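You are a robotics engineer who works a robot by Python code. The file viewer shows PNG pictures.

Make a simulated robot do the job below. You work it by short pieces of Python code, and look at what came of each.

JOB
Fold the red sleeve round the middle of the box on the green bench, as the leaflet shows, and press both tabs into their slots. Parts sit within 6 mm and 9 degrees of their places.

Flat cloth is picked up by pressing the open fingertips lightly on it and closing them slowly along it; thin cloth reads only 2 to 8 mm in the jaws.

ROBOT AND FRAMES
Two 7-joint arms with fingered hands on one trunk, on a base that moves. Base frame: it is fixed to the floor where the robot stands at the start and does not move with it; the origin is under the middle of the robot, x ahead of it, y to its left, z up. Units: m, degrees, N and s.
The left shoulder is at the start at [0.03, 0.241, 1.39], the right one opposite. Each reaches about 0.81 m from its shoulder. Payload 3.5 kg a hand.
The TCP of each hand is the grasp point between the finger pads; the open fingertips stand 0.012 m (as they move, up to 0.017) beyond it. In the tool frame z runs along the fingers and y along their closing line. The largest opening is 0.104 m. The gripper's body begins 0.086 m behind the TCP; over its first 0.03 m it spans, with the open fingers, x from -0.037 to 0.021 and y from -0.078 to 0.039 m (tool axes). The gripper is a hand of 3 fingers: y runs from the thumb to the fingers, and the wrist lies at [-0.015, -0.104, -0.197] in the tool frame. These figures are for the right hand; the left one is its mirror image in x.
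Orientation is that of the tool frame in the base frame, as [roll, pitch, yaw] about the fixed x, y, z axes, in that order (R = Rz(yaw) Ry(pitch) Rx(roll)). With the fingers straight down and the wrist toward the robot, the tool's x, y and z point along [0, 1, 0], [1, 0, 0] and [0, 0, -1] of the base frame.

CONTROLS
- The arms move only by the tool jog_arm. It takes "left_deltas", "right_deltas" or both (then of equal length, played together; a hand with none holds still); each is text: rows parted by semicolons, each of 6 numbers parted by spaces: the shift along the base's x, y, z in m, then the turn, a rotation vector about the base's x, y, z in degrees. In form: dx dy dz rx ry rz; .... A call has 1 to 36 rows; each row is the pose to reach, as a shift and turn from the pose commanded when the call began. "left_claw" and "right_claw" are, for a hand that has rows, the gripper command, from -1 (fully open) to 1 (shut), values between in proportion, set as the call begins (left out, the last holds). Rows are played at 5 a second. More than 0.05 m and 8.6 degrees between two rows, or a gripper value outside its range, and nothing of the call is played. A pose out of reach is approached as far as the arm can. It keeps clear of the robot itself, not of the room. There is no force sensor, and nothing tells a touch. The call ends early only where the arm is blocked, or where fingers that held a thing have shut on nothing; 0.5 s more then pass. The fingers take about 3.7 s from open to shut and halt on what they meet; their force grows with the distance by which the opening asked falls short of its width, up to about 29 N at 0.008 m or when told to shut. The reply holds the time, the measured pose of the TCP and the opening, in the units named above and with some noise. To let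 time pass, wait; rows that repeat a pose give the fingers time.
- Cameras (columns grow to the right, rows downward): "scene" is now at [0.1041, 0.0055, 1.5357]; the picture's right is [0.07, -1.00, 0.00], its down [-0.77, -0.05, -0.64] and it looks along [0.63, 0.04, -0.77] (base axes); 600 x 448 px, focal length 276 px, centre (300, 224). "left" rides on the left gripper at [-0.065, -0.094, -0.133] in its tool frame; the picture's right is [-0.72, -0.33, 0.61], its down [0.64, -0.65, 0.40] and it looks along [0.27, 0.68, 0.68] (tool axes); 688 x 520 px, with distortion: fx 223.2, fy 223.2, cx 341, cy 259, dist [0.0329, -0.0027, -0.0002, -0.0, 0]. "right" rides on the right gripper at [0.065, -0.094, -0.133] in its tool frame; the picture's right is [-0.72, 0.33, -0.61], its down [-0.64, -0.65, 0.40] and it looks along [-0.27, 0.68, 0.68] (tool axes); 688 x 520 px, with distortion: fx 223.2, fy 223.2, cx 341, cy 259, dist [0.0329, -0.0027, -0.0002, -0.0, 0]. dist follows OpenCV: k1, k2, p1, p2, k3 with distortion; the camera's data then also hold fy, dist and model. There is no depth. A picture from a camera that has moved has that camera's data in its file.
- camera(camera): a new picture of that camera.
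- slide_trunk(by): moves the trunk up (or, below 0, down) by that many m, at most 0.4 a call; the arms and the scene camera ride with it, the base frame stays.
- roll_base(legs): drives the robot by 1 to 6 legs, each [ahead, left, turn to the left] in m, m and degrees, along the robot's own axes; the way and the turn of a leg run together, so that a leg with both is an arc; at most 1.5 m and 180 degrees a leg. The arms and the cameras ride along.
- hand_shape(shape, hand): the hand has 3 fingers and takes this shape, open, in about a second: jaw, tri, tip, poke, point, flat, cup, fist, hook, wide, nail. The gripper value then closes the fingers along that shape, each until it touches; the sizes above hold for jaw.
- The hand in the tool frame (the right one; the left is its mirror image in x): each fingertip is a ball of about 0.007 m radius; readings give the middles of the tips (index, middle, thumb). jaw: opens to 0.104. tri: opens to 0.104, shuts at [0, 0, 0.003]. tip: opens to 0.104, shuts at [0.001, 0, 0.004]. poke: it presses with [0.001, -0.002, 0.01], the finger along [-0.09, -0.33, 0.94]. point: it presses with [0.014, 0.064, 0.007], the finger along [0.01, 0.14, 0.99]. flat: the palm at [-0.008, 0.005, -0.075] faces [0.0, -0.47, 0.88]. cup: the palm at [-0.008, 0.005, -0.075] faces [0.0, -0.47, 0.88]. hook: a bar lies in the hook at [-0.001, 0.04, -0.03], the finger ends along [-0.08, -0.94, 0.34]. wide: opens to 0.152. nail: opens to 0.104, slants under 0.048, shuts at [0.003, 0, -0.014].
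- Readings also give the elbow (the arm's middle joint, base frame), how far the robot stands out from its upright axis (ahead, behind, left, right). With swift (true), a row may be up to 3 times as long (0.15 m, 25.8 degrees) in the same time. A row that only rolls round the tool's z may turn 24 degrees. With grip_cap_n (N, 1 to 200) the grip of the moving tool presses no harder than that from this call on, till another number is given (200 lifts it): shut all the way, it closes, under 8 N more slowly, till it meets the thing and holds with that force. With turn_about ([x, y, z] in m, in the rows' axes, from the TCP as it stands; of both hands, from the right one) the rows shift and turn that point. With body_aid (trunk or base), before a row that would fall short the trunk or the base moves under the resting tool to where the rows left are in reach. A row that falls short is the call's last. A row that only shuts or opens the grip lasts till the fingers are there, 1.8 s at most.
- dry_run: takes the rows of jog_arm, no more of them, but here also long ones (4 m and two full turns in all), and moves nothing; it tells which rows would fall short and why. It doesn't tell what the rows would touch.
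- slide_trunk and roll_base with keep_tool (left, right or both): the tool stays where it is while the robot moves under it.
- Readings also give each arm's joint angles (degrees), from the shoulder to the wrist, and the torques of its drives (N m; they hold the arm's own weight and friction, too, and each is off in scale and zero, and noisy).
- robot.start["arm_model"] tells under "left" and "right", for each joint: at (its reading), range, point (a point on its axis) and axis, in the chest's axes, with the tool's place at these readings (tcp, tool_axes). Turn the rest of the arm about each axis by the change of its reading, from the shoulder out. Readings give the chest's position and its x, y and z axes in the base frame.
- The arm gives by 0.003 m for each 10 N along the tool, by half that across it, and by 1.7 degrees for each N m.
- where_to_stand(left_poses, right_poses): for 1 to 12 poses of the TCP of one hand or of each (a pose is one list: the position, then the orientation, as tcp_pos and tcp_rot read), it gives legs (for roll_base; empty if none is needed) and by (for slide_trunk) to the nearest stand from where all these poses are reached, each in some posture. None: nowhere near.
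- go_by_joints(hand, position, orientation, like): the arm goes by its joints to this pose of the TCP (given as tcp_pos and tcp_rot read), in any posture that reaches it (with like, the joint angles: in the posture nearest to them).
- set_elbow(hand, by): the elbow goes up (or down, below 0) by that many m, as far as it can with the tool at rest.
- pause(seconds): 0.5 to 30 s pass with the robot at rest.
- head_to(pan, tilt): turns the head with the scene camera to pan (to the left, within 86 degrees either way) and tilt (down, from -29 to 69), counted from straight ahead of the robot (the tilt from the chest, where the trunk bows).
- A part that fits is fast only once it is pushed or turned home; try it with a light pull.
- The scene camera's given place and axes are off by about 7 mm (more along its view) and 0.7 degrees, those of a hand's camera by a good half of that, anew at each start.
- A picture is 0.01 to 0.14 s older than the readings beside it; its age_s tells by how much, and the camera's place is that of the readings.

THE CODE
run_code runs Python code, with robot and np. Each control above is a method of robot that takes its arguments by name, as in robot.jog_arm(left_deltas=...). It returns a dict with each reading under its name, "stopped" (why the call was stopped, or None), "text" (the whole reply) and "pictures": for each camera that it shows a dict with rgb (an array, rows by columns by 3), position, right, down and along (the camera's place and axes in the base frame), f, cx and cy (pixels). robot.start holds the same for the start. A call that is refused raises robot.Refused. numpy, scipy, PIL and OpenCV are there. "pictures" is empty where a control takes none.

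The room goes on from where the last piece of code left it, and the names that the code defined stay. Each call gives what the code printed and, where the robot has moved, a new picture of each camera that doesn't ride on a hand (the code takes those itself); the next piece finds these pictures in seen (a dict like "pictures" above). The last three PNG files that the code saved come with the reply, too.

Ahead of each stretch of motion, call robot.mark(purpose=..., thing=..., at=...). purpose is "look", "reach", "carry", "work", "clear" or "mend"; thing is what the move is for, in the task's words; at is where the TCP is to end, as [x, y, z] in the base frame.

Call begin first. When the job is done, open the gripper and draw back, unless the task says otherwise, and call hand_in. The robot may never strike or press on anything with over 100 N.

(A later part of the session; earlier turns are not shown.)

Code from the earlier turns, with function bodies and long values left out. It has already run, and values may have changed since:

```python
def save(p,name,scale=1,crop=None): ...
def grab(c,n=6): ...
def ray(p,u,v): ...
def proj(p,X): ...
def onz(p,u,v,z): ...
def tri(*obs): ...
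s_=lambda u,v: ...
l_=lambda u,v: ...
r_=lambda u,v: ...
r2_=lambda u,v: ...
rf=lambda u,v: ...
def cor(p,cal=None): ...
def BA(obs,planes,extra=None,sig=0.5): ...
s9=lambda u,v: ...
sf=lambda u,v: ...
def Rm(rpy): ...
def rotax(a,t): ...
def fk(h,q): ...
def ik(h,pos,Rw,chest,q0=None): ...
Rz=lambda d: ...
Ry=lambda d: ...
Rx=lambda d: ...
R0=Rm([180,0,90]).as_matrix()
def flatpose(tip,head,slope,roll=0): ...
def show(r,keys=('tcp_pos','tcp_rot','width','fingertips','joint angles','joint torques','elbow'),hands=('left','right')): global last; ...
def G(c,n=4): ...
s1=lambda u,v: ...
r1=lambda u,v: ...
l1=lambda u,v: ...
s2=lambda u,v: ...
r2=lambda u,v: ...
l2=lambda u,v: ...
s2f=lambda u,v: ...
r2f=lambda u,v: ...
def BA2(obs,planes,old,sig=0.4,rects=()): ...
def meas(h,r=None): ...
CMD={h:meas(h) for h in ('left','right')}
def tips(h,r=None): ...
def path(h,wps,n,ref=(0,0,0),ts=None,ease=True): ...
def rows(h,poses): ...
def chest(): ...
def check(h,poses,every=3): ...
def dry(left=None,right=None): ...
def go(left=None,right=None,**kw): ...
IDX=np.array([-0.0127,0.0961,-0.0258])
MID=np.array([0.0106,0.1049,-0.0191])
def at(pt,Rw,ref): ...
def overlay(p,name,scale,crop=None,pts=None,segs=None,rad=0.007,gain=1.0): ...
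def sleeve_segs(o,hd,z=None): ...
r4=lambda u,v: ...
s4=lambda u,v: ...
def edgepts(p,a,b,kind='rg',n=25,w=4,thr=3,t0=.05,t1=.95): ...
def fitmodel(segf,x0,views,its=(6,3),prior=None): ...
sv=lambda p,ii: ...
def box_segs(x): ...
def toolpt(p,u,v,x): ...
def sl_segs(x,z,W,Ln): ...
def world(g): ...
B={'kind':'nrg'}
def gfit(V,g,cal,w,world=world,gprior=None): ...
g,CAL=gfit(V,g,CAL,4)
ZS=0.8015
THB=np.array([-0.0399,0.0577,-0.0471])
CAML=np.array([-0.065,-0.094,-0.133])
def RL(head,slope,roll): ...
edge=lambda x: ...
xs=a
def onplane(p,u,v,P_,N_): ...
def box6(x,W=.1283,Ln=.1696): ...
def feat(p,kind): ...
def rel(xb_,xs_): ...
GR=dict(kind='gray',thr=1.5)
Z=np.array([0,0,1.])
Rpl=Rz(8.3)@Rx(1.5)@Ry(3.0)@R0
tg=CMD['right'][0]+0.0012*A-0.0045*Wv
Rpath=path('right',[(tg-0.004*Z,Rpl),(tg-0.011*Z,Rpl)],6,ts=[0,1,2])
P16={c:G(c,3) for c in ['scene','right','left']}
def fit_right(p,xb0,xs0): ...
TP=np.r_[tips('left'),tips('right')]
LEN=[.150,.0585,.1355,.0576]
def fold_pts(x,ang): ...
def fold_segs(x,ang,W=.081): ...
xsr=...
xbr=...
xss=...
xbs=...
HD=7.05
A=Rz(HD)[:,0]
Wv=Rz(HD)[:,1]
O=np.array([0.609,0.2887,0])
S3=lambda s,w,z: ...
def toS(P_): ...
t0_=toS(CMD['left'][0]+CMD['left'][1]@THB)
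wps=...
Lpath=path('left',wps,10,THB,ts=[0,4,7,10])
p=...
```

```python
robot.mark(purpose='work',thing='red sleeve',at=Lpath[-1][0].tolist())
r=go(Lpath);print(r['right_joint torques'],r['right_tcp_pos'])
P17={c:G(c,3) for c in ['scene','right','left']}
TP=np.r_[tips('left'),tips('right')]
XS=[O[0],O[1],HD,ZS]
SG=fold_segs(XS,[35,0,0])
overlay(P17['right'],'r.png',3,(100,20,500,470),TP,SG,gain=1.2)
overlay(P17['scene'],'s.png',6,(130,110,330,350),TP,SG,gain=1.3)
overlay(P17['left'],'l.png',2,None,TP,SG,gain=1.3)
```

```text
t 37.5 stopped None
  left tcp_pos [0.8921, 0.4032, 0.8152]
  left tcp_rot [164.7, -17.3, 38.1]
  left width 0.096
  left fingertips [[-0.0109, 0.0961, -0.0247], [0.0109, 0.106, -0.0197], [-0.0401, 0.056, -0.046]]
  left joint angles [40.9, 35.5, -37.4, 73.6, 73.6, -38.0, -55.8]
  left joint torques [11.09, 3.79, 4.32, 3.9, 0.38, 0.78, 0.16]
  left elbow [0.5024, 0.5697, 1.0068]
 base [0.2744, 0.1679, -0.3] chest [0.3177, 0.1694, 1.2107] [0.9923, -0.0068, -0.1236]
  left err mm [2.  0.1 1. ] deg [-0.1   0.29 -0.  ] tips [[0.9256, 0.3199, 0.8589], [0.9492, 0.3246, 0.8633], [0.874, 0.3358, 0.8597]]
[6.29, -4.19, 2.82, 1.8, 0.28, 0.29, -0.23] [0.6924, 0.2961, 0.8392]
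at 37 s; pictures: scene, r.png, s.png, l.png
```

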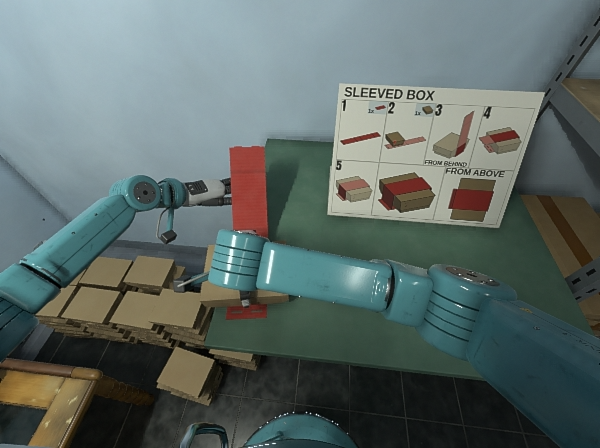

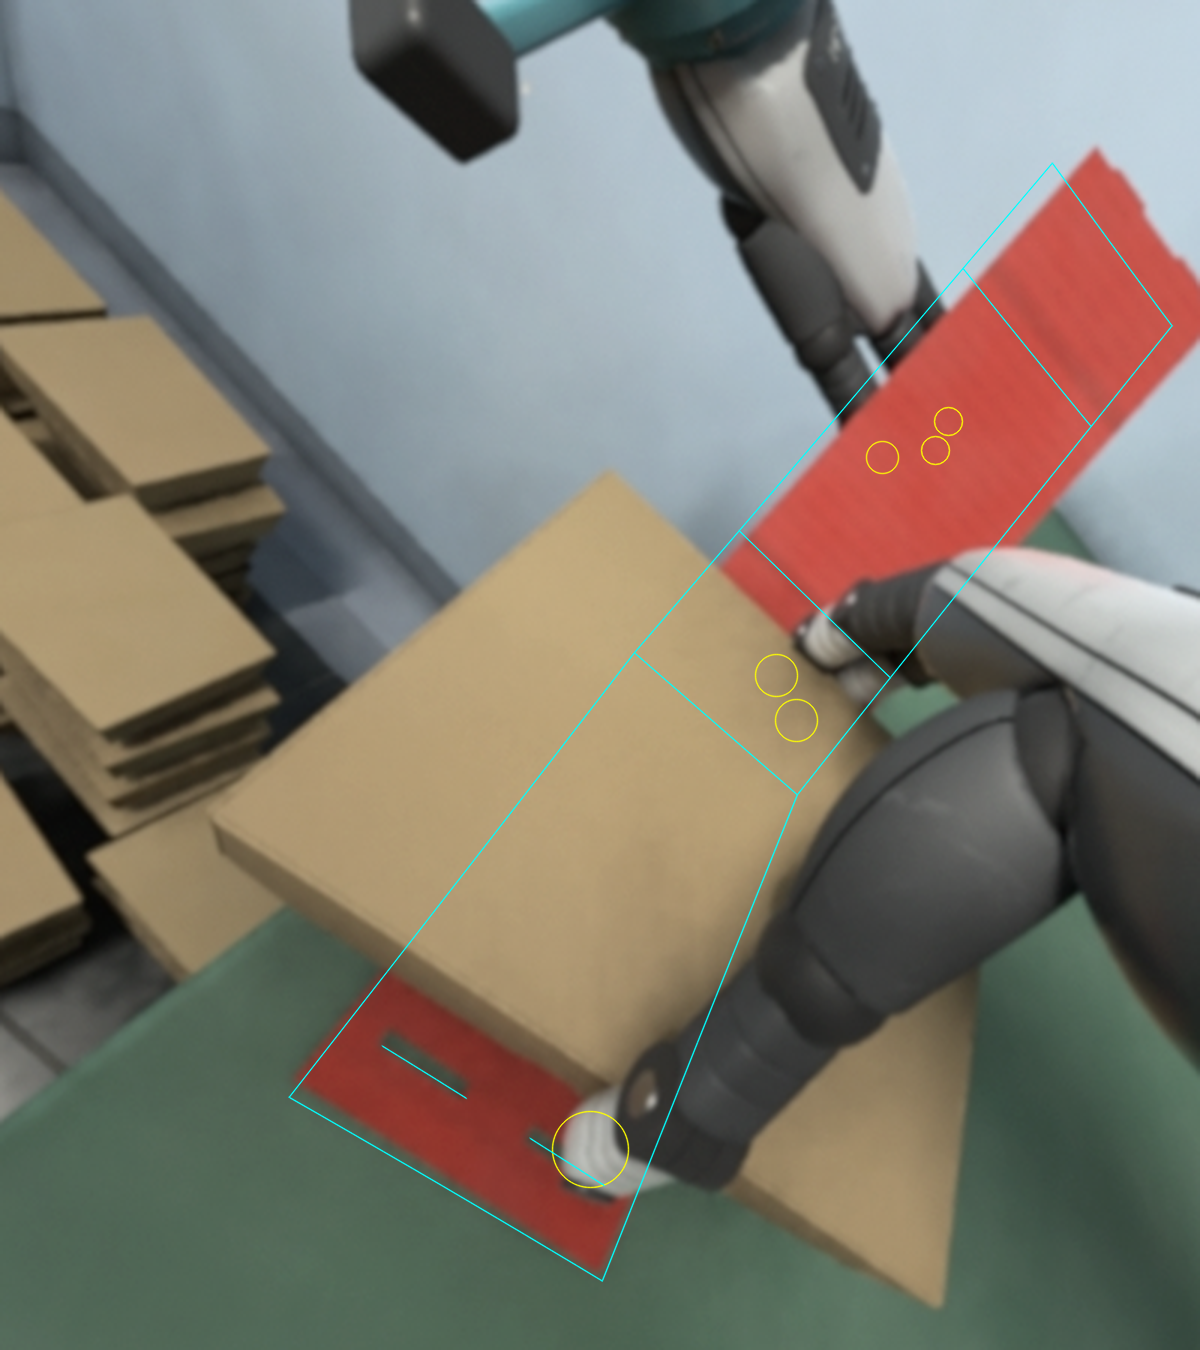

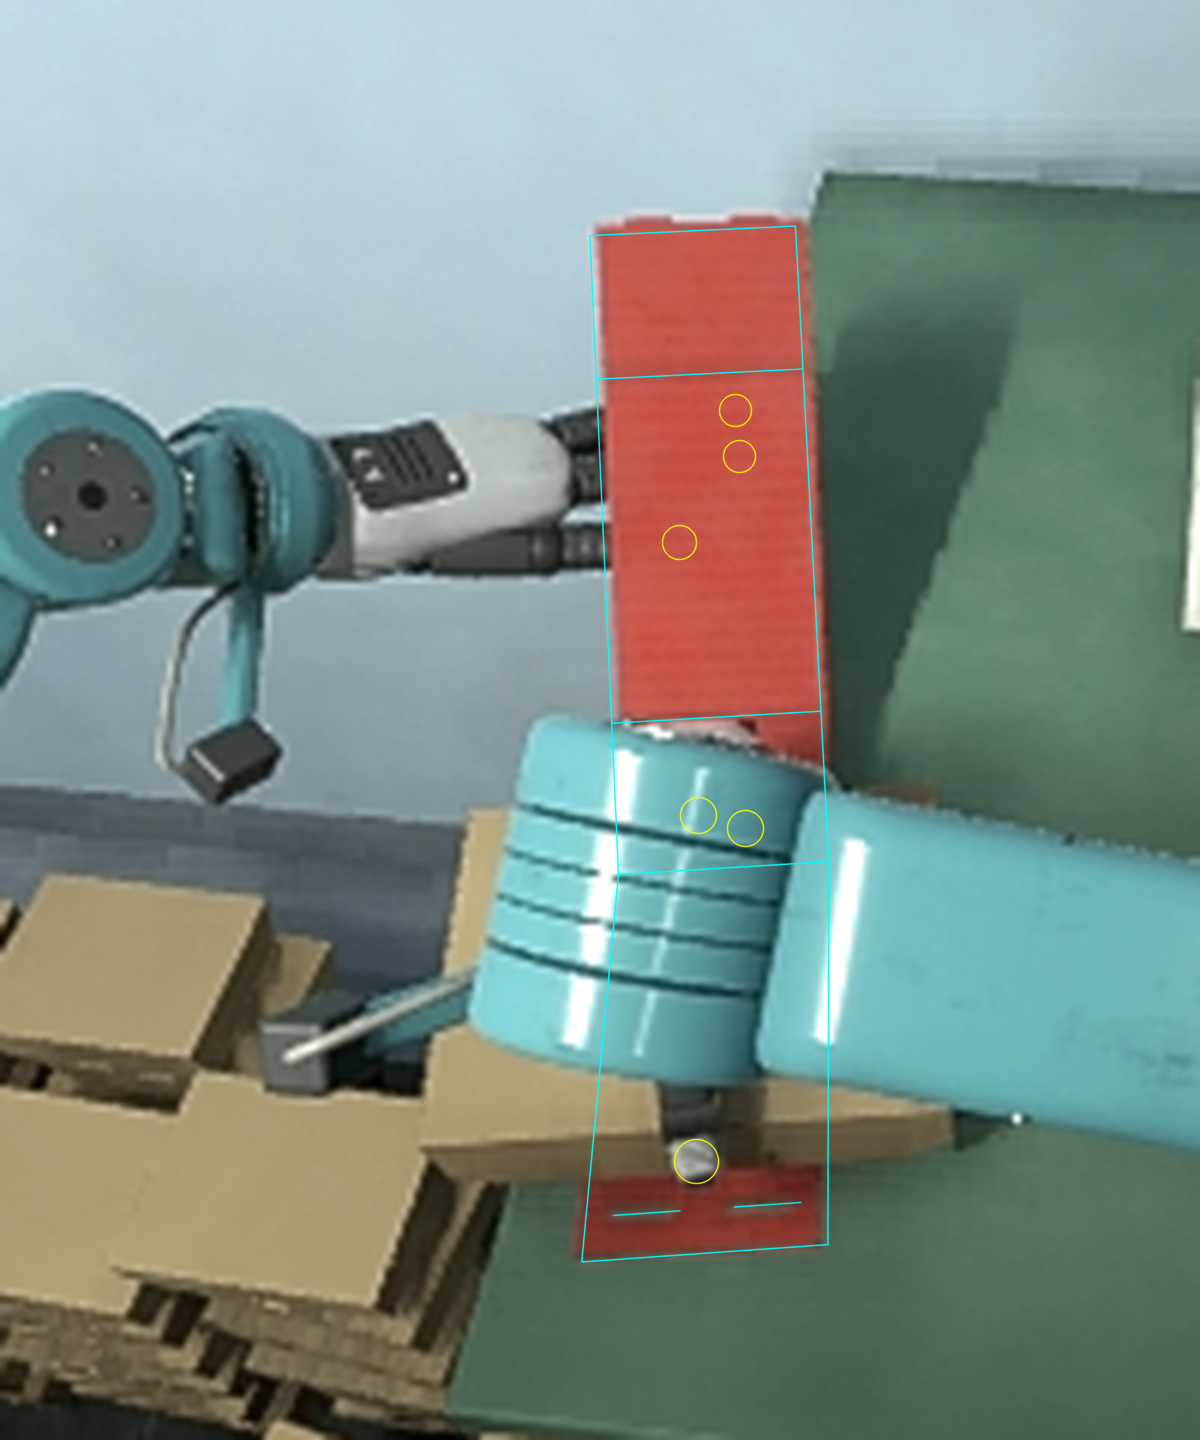

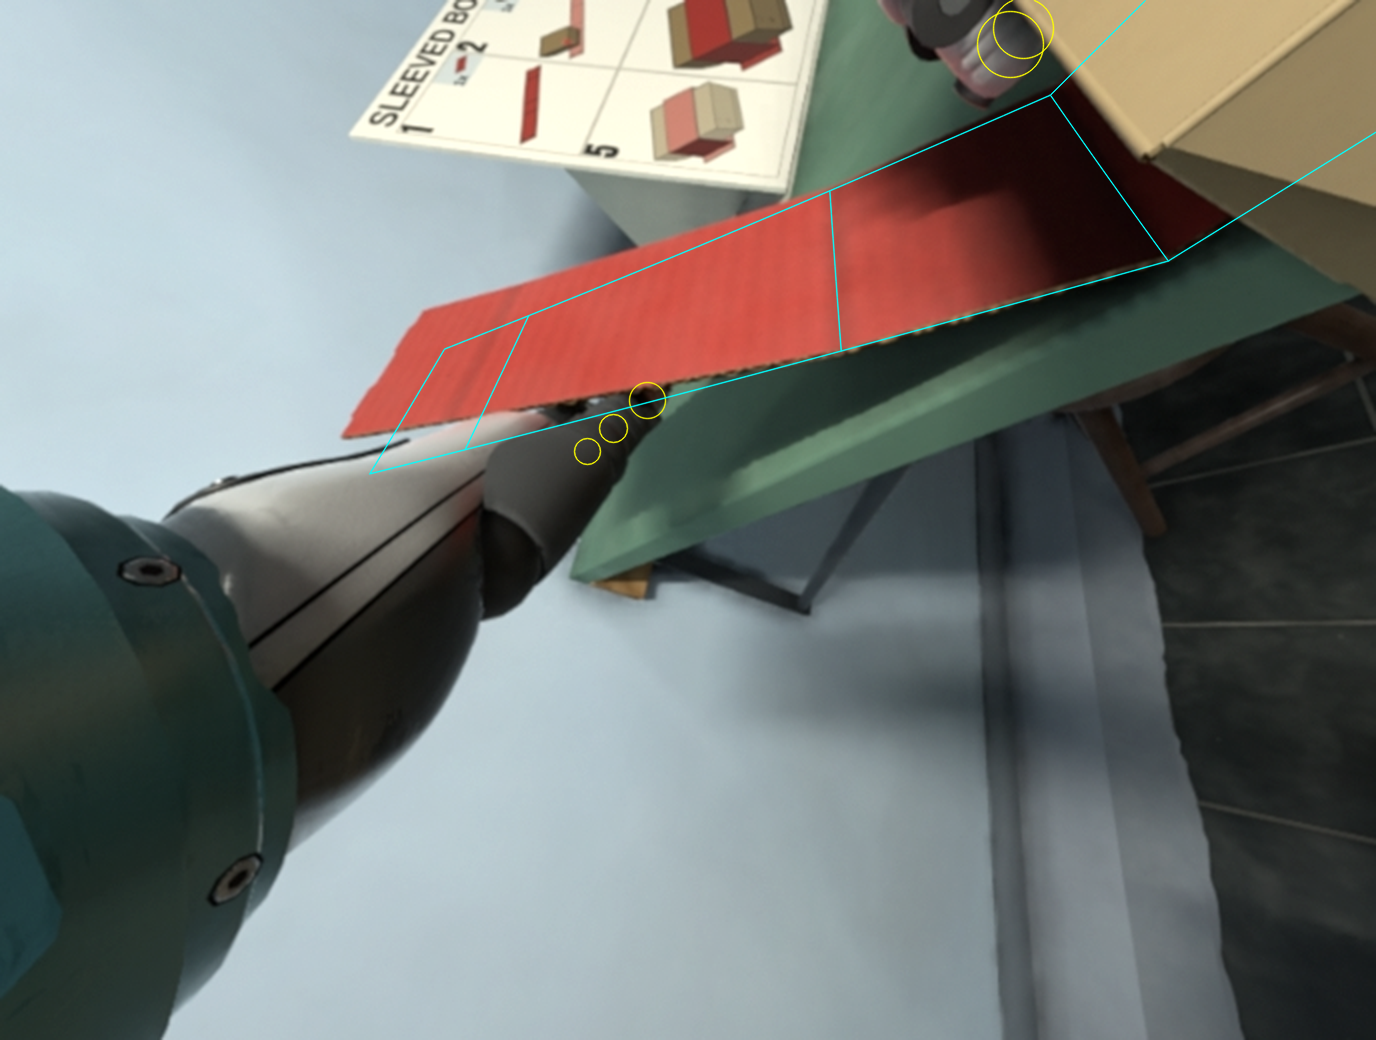

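```python
p=P17['right']
xsr=fitmodel(lambda x:fold_segs(x[:4],[x[4],x[5],0]),[.611,.289,5.8,ZS,35,5],[(p,0,B),(p,4,B),(p,7,B),(p,8,B),(p,5,dict(B,t0=.01,t1=.14)),(p,9,dict(B,t0=.01,t1=.08)),(p,12,B),(p,11,dict(B,t0=.7))],its=(8,5,3),prior=lambda x:[(x[3]-ZS)*500,(x[4]-35)*.5])
xbr=fitmodel(box6,xbr,[(p,3,dict(kind='rb',t1=.5)),(p,2,dict(kind='rb',t0=.75)),(p,2,dict(kind='g',t0=.58,t1=.7)),(p,1,dict(B,t0=.05,t1=.5)),(p,0,dict(GR,t1=.4))],its=(4,2.5),prior=lambda x:[x[4]*2,x[5]*2])
rel(xbr,xsr)
p=P17['scene']
xss=fitmodel(lambda x:fold_segs([*x[:3],ZS],[x[3],x[4],0]),[.609,.289,6,35,5],[(p,0,B),(p,4,B),(p,7,B),(p,8,B),(p,5,dict(B,t0=.01,t1=.14)),(p,9,dict(B,t0=.01,t1=.14)),(p,12,B),(p,11,B)],its=(4,3),prior=lambda x:[(x[3]-35)*.5])
xbs=fitmodel(lambda x:box6([*x,.8545,0,0]),xbs,[(p,3,dict(kind='rb',t0=.05,t1=.4)),(p,2,dict(B,t0=.02,t1=.15,thr=1)),(p,0,dict(GR,t1=.4)),(p,0,dict(GR,t0=.65,t1=.85))],its=(3,2))
rel(xbs,xss)
overlay(P17['right'],'r.png',3,(100,20,520,470),None,fold_segs(xsr[:4],[*xsr[4:],0])+box6(xbr),gain=1.2)
```

```text
n [25, 25, 24, 25, 25, 25, 25, 25] med 0.3 [ 0.6102  0.2906  5.5728  0.8027 30.8574  9.7577]
n [25, 24, 25, 25, 25] med 0.08 [ 0.6939  0.2963  7.0751  0.8546 -0.1879  0.0441]
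box in sleeve frame: s 0.0838 w -0.0024 yaw 1.50
n [25, 25, 25, 25, 25, 25, 25, 25] med 0.1 [ 0.609   0.2912  5.6569 34.4327  4.6045]
n [25, 25, 25, 25] med 0.11 [0.6928 0.2975 7.0546]
box in sleeve frame: s 0.0840 w -0.0020 yaw 1.40
at 37 s; pictures: r.png
```

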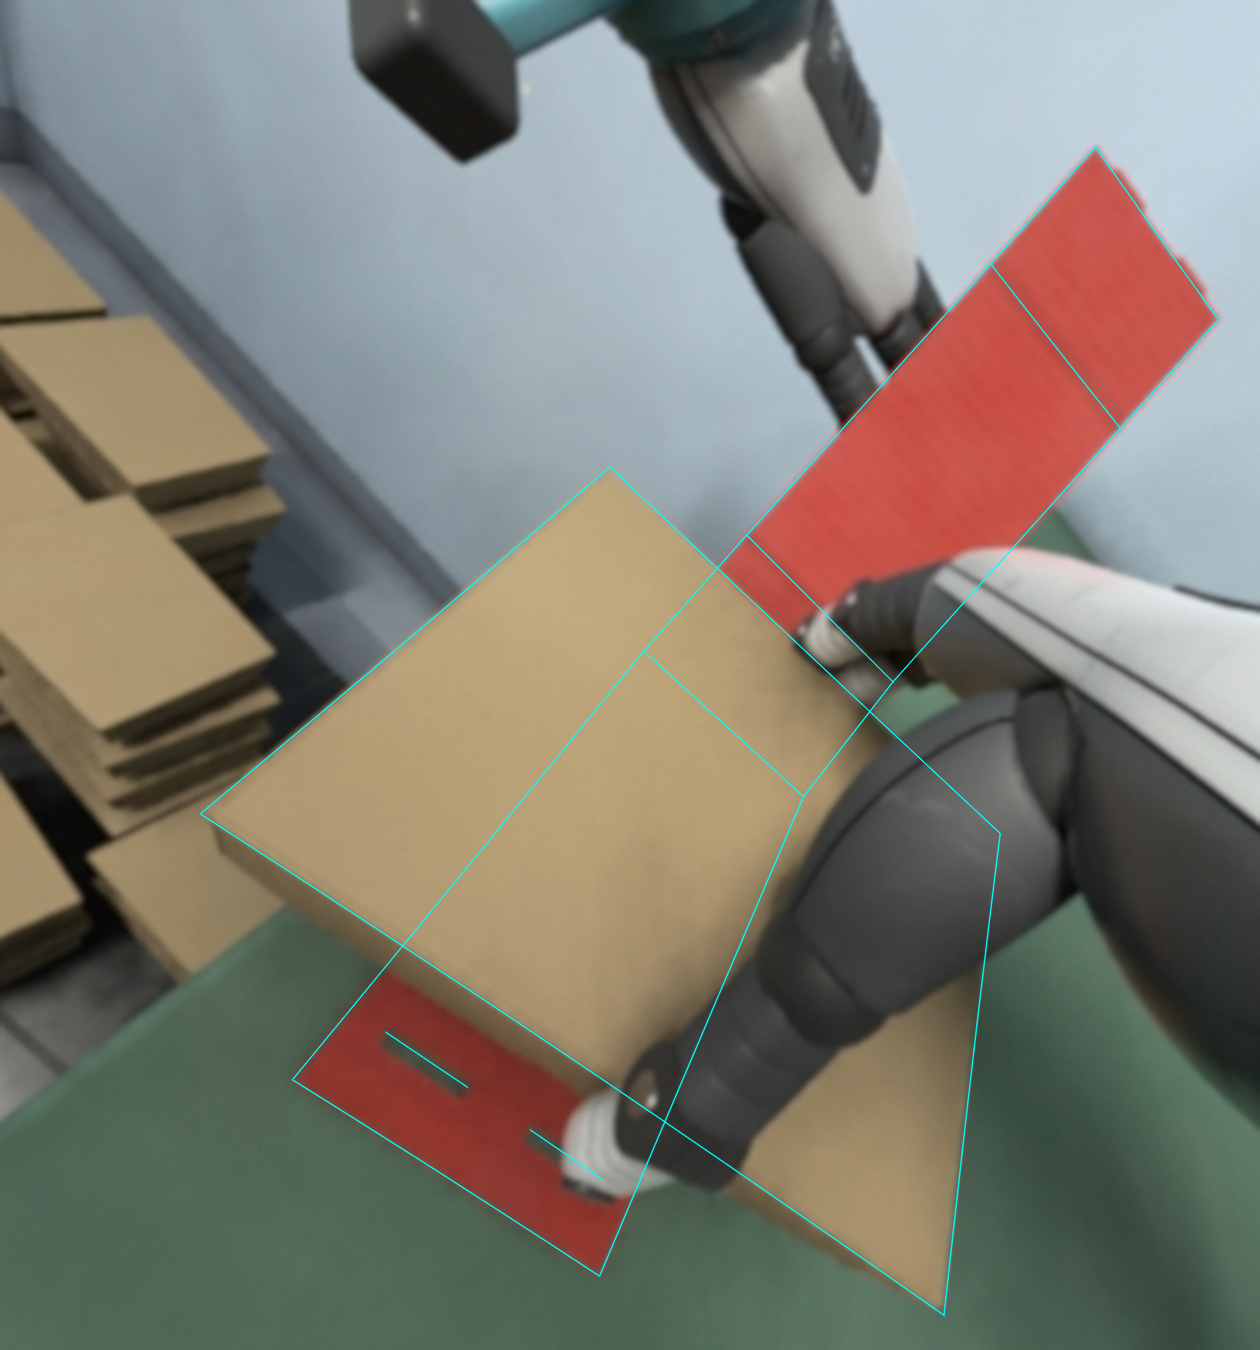

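```python
HD=5.7;A=Rz(HD)[:,0];Wv=Rz(HD)[:,1];O=np.array([0.6093,0.291,0])
claw=lambda w:1-2*w/0.152
Rh=Rz(7)@Ry(-4.5)@Rx(38)@R0
p0=CMD['right'][0]
hov=S3(0.084,-0.061,0.882)
full=path('right',[(p0+0.028*Z-0.004*Wv,Rz(8)@Ry(1.5)@Rx(6)@R0),(hov,Rh)],10,ts=[0,3,10],ease=False)
check('right',full);t=dry(right=full)
robot.mark(purpose='clear',thing='box',at=full[2][0].tolist())
r=go(right=[CMD['right']],right_claw=claw(0.143))
P18={c:G(c,2) for c in ['scene','right','left']}
SG=fold_segs([O[0],O[1],HD,ZS],[34,5,0])+box6([*xbs,.8545,0,0])
overlay(P18['right'],'r.png',3,(100,20,520,470),None,SG,gain=1.2)
overlay(P18['left'],'l.png',2,None,None,SG,gain=1.3)
```

```text
right max step 0.0114 6.5
   0 [ 56.  -5. -80.  90.  15. -91.  76.] 0.0 elbow [ 0.563 -0.018  1.015] wrist [0.601 0.257 1.049]
   3 [ 55.  -0. -77.  98.  14. -89.  78.] 0.0 elbow [ 0.564 -0.042  1.011] wrist [0.598 0.23  1.063]
   6 [ 50.  10. -74. 108.  13. -79.  81.] 0.0 elbow [ 0.549 -0.096  0.994] wrist [0.598 0.172 1.055]
   9 [ 42.  24. -68. 114.  12. -56.  85.] 0.0 elbow [ 0.507 -0.168  0.978] wrist [0.6   0.092 1.02 ]
every row is in reach
right fingertips at the last pose, as now bent (base frame): [[0.764, 0.25, 0.894], [0.763, 0.241, 0.878], [0.629, 0.229, 0.88]]
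t 39.0 stopped None
  right tcp_pos [0.6927, 0.2961, 0.8381]
  right tcp_rot [-176.7, -1.8, 98.3]
  right width 0.1483
  right fingertips [[0.006, 0.078, -0.011], [-0.0103, 0.0796, -0.0108], [-0.0024, -0.082, -0.0149]]
  right joint angles [55.4, -5.9, -80.4, 87.5, 14.7, -89.4, 75.3]
  right joint torques [8.32, -5.17, 4.79, 2.6, -0.48, 0.11, -0.2]
  right elbow [0.5595, -0.0137, 1.0169]
 base [0.2744, 0.1679, -0.3] chest [0.318, 0.1696, 1.2107] [0.9923, -0.0068, -0.1239]
  right err mm [0.9 1.2 1.1] deg [0.25 0.34 0.01] tips [[0.7695, 0.3132, 0.8448], [0.7735, 0.2973, 0.844], [0.613, 0.2814, 0.8576]]
at 39 s; pictures: scene, r.png, l.png
```

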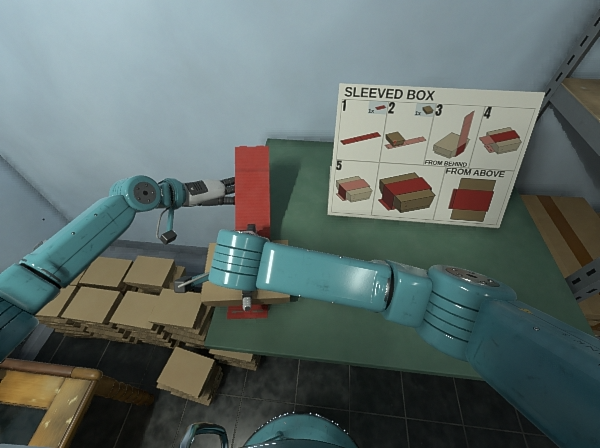

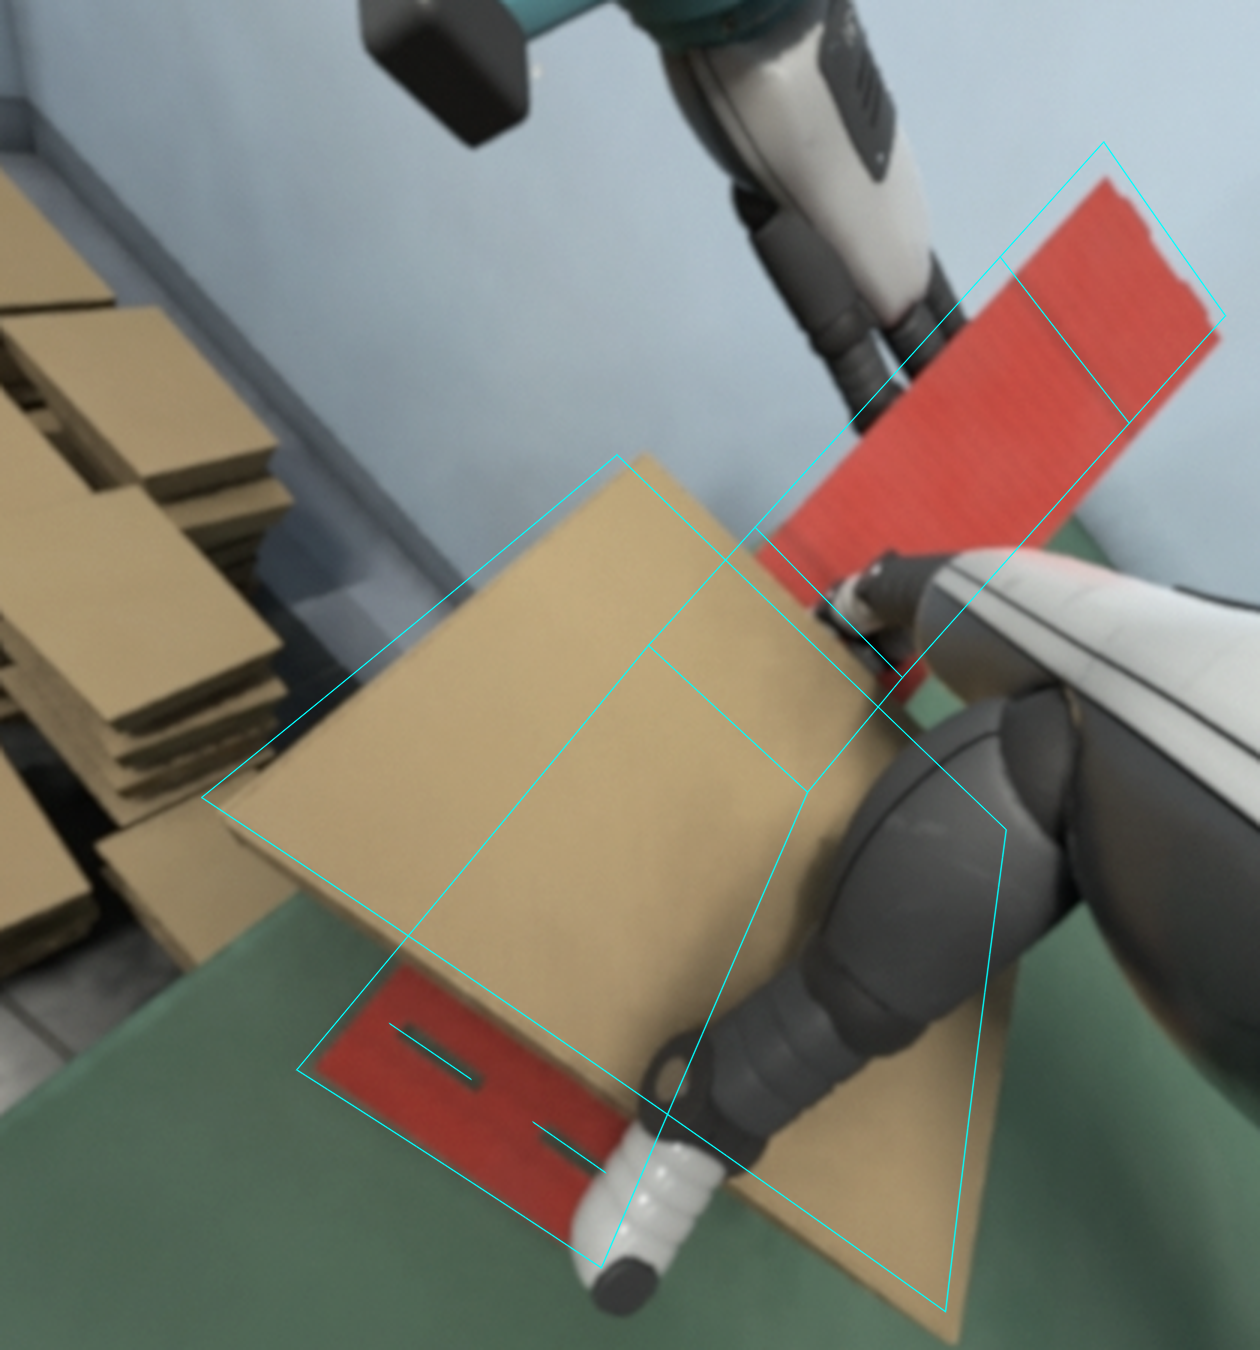

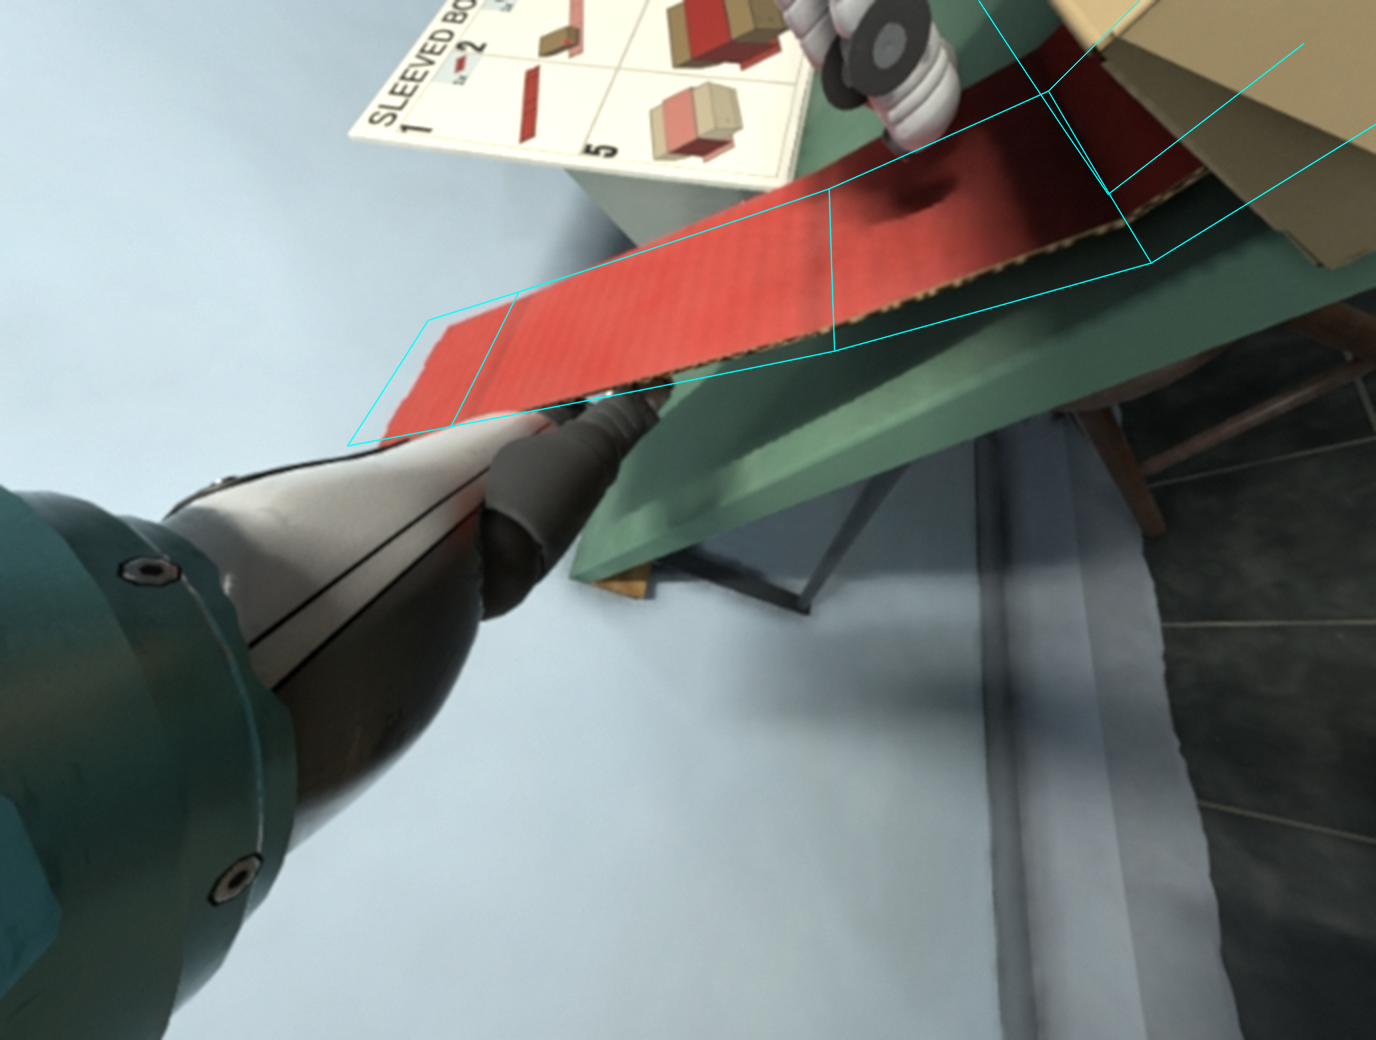

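```python
def fold6(x,ang,W=.081):
    Rw=Rz(x[2])@Ry(x[5])@Rx(x[4]);o=np.array([x[0],x[1],x[3]])
    return [(o+Rw@a,o+Rw@b) for a,b in fold_segs([0,0,0,0],ang,W)]
pr,ps,pl=P18['right'],P18['scene'],P18['left']
vw=[(pr,0,dict(B,t1=.7)),(pr,4,B),(pr,7,B),(pr,8,B),(pr,5,dict(B,t0=.01,t1=.12)),(pr,12,B),(pr,11,dict(B,t0=.7)),
(ps,0,B),(ps,4,B),(ps,7,B),(ps,8,B),(ps,5,dict(B,t0=.01,t1=.1)),(ps,9,dict(B,t0=.01,t1=.1)),(ps,12,B),(ps,11,B),
(pl,6,dict(B,t0=.4)),(pl,7,dict(B,t1=.3)),(pl,11,B),(pl,12,B),(pl,4,B)]
xt=fitmodel(lambda x:fold6(x[:6],[x[6],x[7],0]),[.611,.289,5.5,ZS,1.5,-6,24,2],vw,its=(10,6,4,3),prior=lambda x:[(x[3]-ZS)*500])
xbt=fitmodel(box6,[.689,.293,7,.863,1.5,-6],[(pr,3,dict(kind='rb',t1=.5)),(pr,2,dict(kind='rb',t0=.75)),(pr,2,dict(kind='g',t0=.58,t1=.7)),(pr,1,dict(B,t0=.05,t1=.4)),(pr,0,dict(B,t0=.75))],its=(8,5,3))
Rw=Rz(xt[2])@Ry(xt[5])@Rx(xt[4]);print('box in base panel frame',Rw.T@(xbt[[0,1,3]]-xt[[0,1,3]]))
SG=fold6(xt[:6],[*xt[6:],0])+box6(xbt)
overlay(P18['right'],'r.png',3,(100,20,520,490),None,SG,gain=1.2)
overlay(P18['left'],'l.png',2,None,None,SG,gain=1.3)
pr,ps,pl=P17['right'],P17['scene'],P17['left']
vw2=[({id(P18[c]):P17[c] for c in P18}[id(v[0])],)+v[1:] for v in vw]
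fitmodel(lambda x:fold6(x[:6],[x[6],x[7],0]),[.610,.291,5.6,ZS,0,0,33,7],vw2,its=(6,4,3),prior=lambda x:[(x[3]-ZS)*500])
```

```text
n [25, 25, 23, 25, 25, 25, 25, 25, 25, 25, 25, 25, 25, 25, 25, 22, 25, 25, 25, 25] med 0.3 [ 0.6097  0.2893  4.2408  0.8034 -0.6823 -3.7412 23.2854  7.8015]
n [25, 25, 25, 25, 25] med 0.18 [ 0.6892  0.2927  6.0491  0.86   -0.5019 -4.6304]
box in base panel frame [ 0.0831 -0.0031  0.0513]
n [25, 25, 25, 25, 25, 25, 25, 25, 25, 25, 25, 25, 25, 25, 25, 24, 25, 22, 25, 25] med 0.3 [ 0.6102  0.2907  5.5878  0.8028 -0.3178  1.4613 36.5329  5.7175]
at 39 s; pictures: r.png, l.png
```

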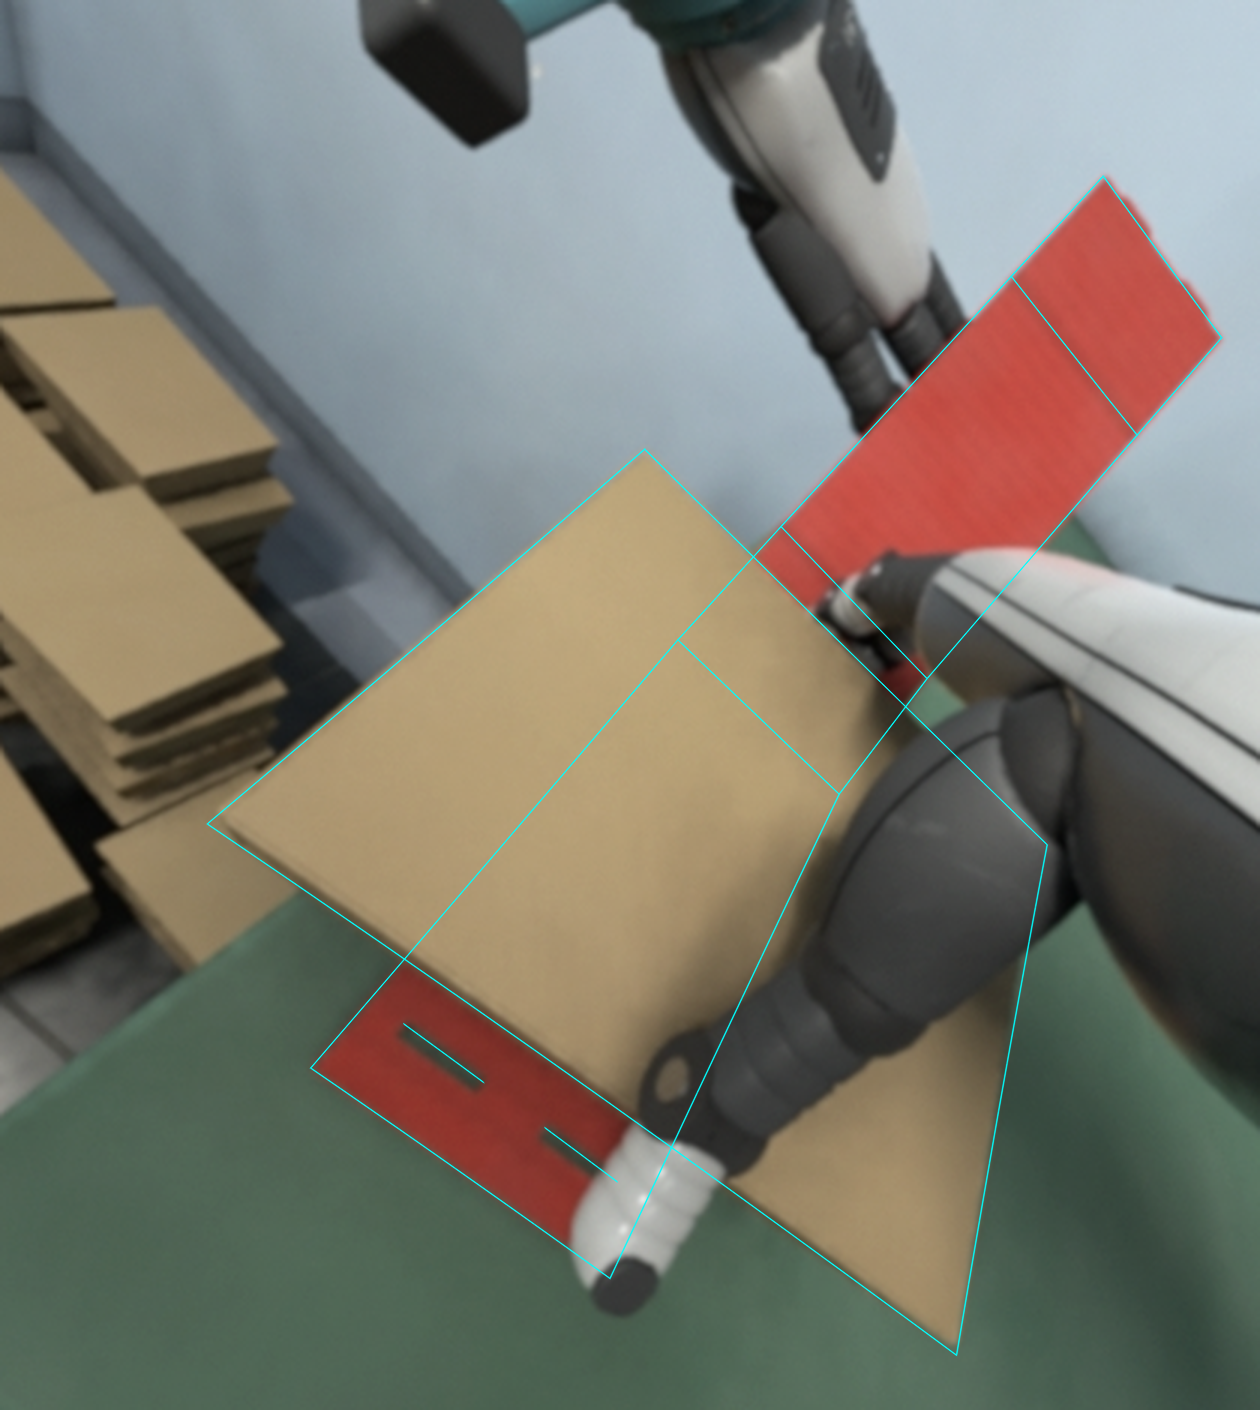

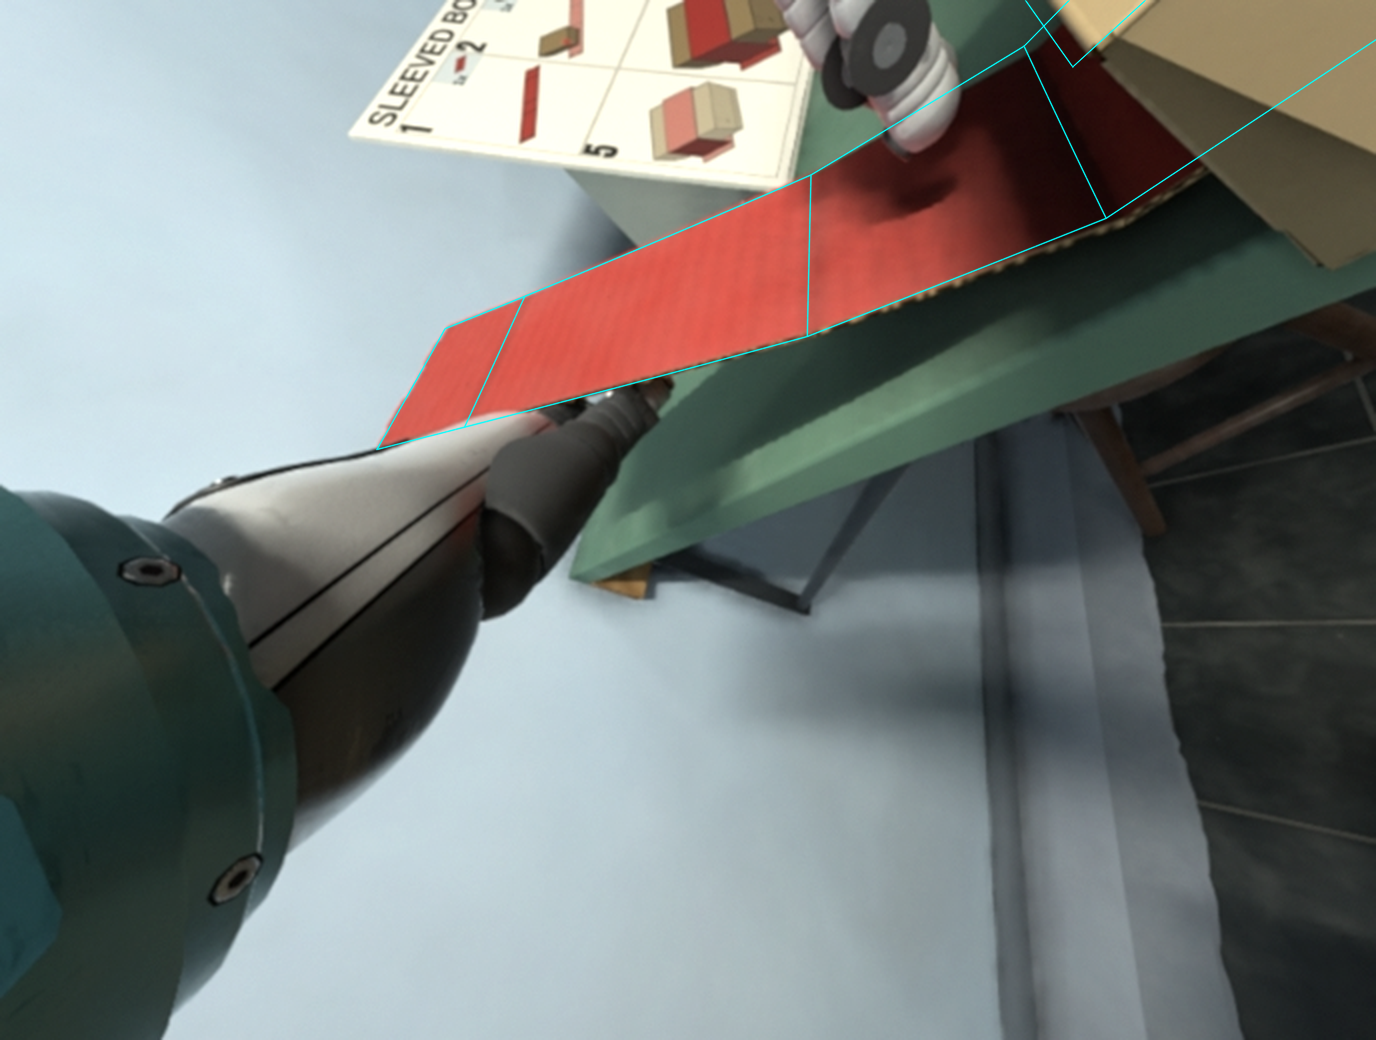

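```python
HD=4.3;A=Rz(HD)[:,0];Wv=Rz(HD)[:,1];O=np.array([0.6095,0.2893,0])
Rh=Rz(8)@Ry(-9)@Rx(58)@R0
p0=CMD['right'][0]
hov=S3(0.064,-0.018,0.888)
full=path('right',[(p0+0.040*Z-0.004*Wv-0.002*A,Rz(8)@Ry(0)@Rx(8)@R0),(S3(0.07,-0.012,0.893),Rz(8)@Ry(-4)@Rx(33)@R0),(hov,Rh)],14,ts=[0,4,9,14],ease=False)
check('right',full);t=dry(right=full)
if t.startswith('every'):
    robot.mark(purpose='reach',thing='box',at=hov.tolist())
    r=go(right=full[:4])
    r=go(right=full[4:],right_claw=claw(0.04))
P19={c:G(c,2) for c in ['scene','right','left']}
TP=np.r_[tips('left'),tips('right')];print(toS(TP))
overlay(P19['right'],'r.png',2,None,TP,SG,gain=1.2)
overlay(P19['left'],'l.png',2,None,TP,SG,gain=1.3)
overlay(P19['scene'],'s.png',5,(130,110,400,350),TP,SG,gain=1.3)
```

```text
right max step 0.0127 5.9
   0 [ 56.  -5. -80.  90.  14. -91.  76.] 0.0 elbow [ 0.564 -0.017  1.015] wrist [0.599 0.258 1.05 ]
   3 [ 55.  -1. -78.  99.  14. -91.  78.] 0.0 elbow [ 0.565 -0.038  1.013] wrist [0.593 0.234 1.07 ]
   6 [ 50.   7. -74. 109.  12. -80.  82.] 0.0 elbow [ 0.549 -0.084  0.993] wrist [0.587 0.184 1.063]
   9 [ 42.  17. -71. 114.   8. -61.  87.] 0.0 elbow [ 0.515 -0.132  0.971] wrist [0.582 0.133 1.03 ]
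   12 [ 34.  22. -67. 112.   5. -38.  91.] 0.0 elbow [ 0.477 -0.162  0.956] wrist [0.582 0.096 0.982]
   13 [ 31.  23. -66. 110.   4. -30.  92.] 0.0 elbow [ 0.465 -0.167  0.951] wrist [0.583 0.086 0.962]
every row is in reach
right fingertips at the last pose, as now bent (base frame): [[0.751, 0.281, 0.911], [0.755, 0.274, 0.897], [0.596, 0.252, 0.881]]
t 40.3 stopped None
  right tcp_pos [0.6909, 0.2915, 0.8787]
  right tcp_rot [180.0, -7.9, 98.1]
  right width 0.1444
  right fingertips [[0.006, 0.078, -0.011], [-0.0103, 0.0796, -0.0108], [0.0006, -0.0802, -0.0115]]
  right joint angles [61.5, -0.4, -83.1, 98.2, 19.0, -88.9, 84.2]
  right joint torques [8.51, -4.42, 5.61, 1.86, -0.4, 0.23, -0.21]
  right elbow [0.5818, -0.0437, 1.0355]
 base [0.2744, 0.1679, -0.3] chest [0.316, 0.1688, 1.2117] [0.9924, -0.0068, -0.1233]
  right err mm [0.8 0.7 1.7] deg [-0.1  -0.01  0.1 ] tips [[0.7675, 0.3069, 0.8904], [0.7714, 0.2911, 0.888], [0.6116, 0.2792, 0.8902]]
t 42.9 stopped None
  right tcp_pos [0.6756, 0.2777, 0.8885]
  right tcp_rot [162.9, -57.0, 112.5]
  right width 0.0411
  right fingertips [[0.0065, 0.0259, 0.0033], [-0.0107, 0.0273, 0.0029], [-0.0003, -0.0288, 0.0037]]
  right joint angles [36.6, 24.9, -72.0, 109.0, -2.7, -29.2, 103.1]
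  right joint torques [6.6, -0.45, 3.62, 4.22, -0.18, 0.51, -0.24]
  right elbow [0.4833, -0.1754, 0.9637]
 base [0.2744, 0.1679, -0.3] chest [0.3161, 0.1687, 1.2114] [0.9923, -0.0068, -0.1235]
  right err mm [0.9 1.6 0.5] deg [ 0.2  -0.19  0.06] tips [[0.6994, 0.2874, 0.8964], [0.7044, 0.2786, 0.8824], [0.6474, 0.2767, 0.8817]]
[[ 0.3171  0.0068  0.8585]
 [ 0.341   0.0097  0.8629]
 [ 0.2658  0.0259  0.8606]
 [ 0.0895 -0.0087  0.8964]
 [ 0.0938 -0.0178  0.8824]
 [ 0.0368 -0.0154  0.8817]]
at 43 s; pictures: scene, r.png, l.png, s.png
```

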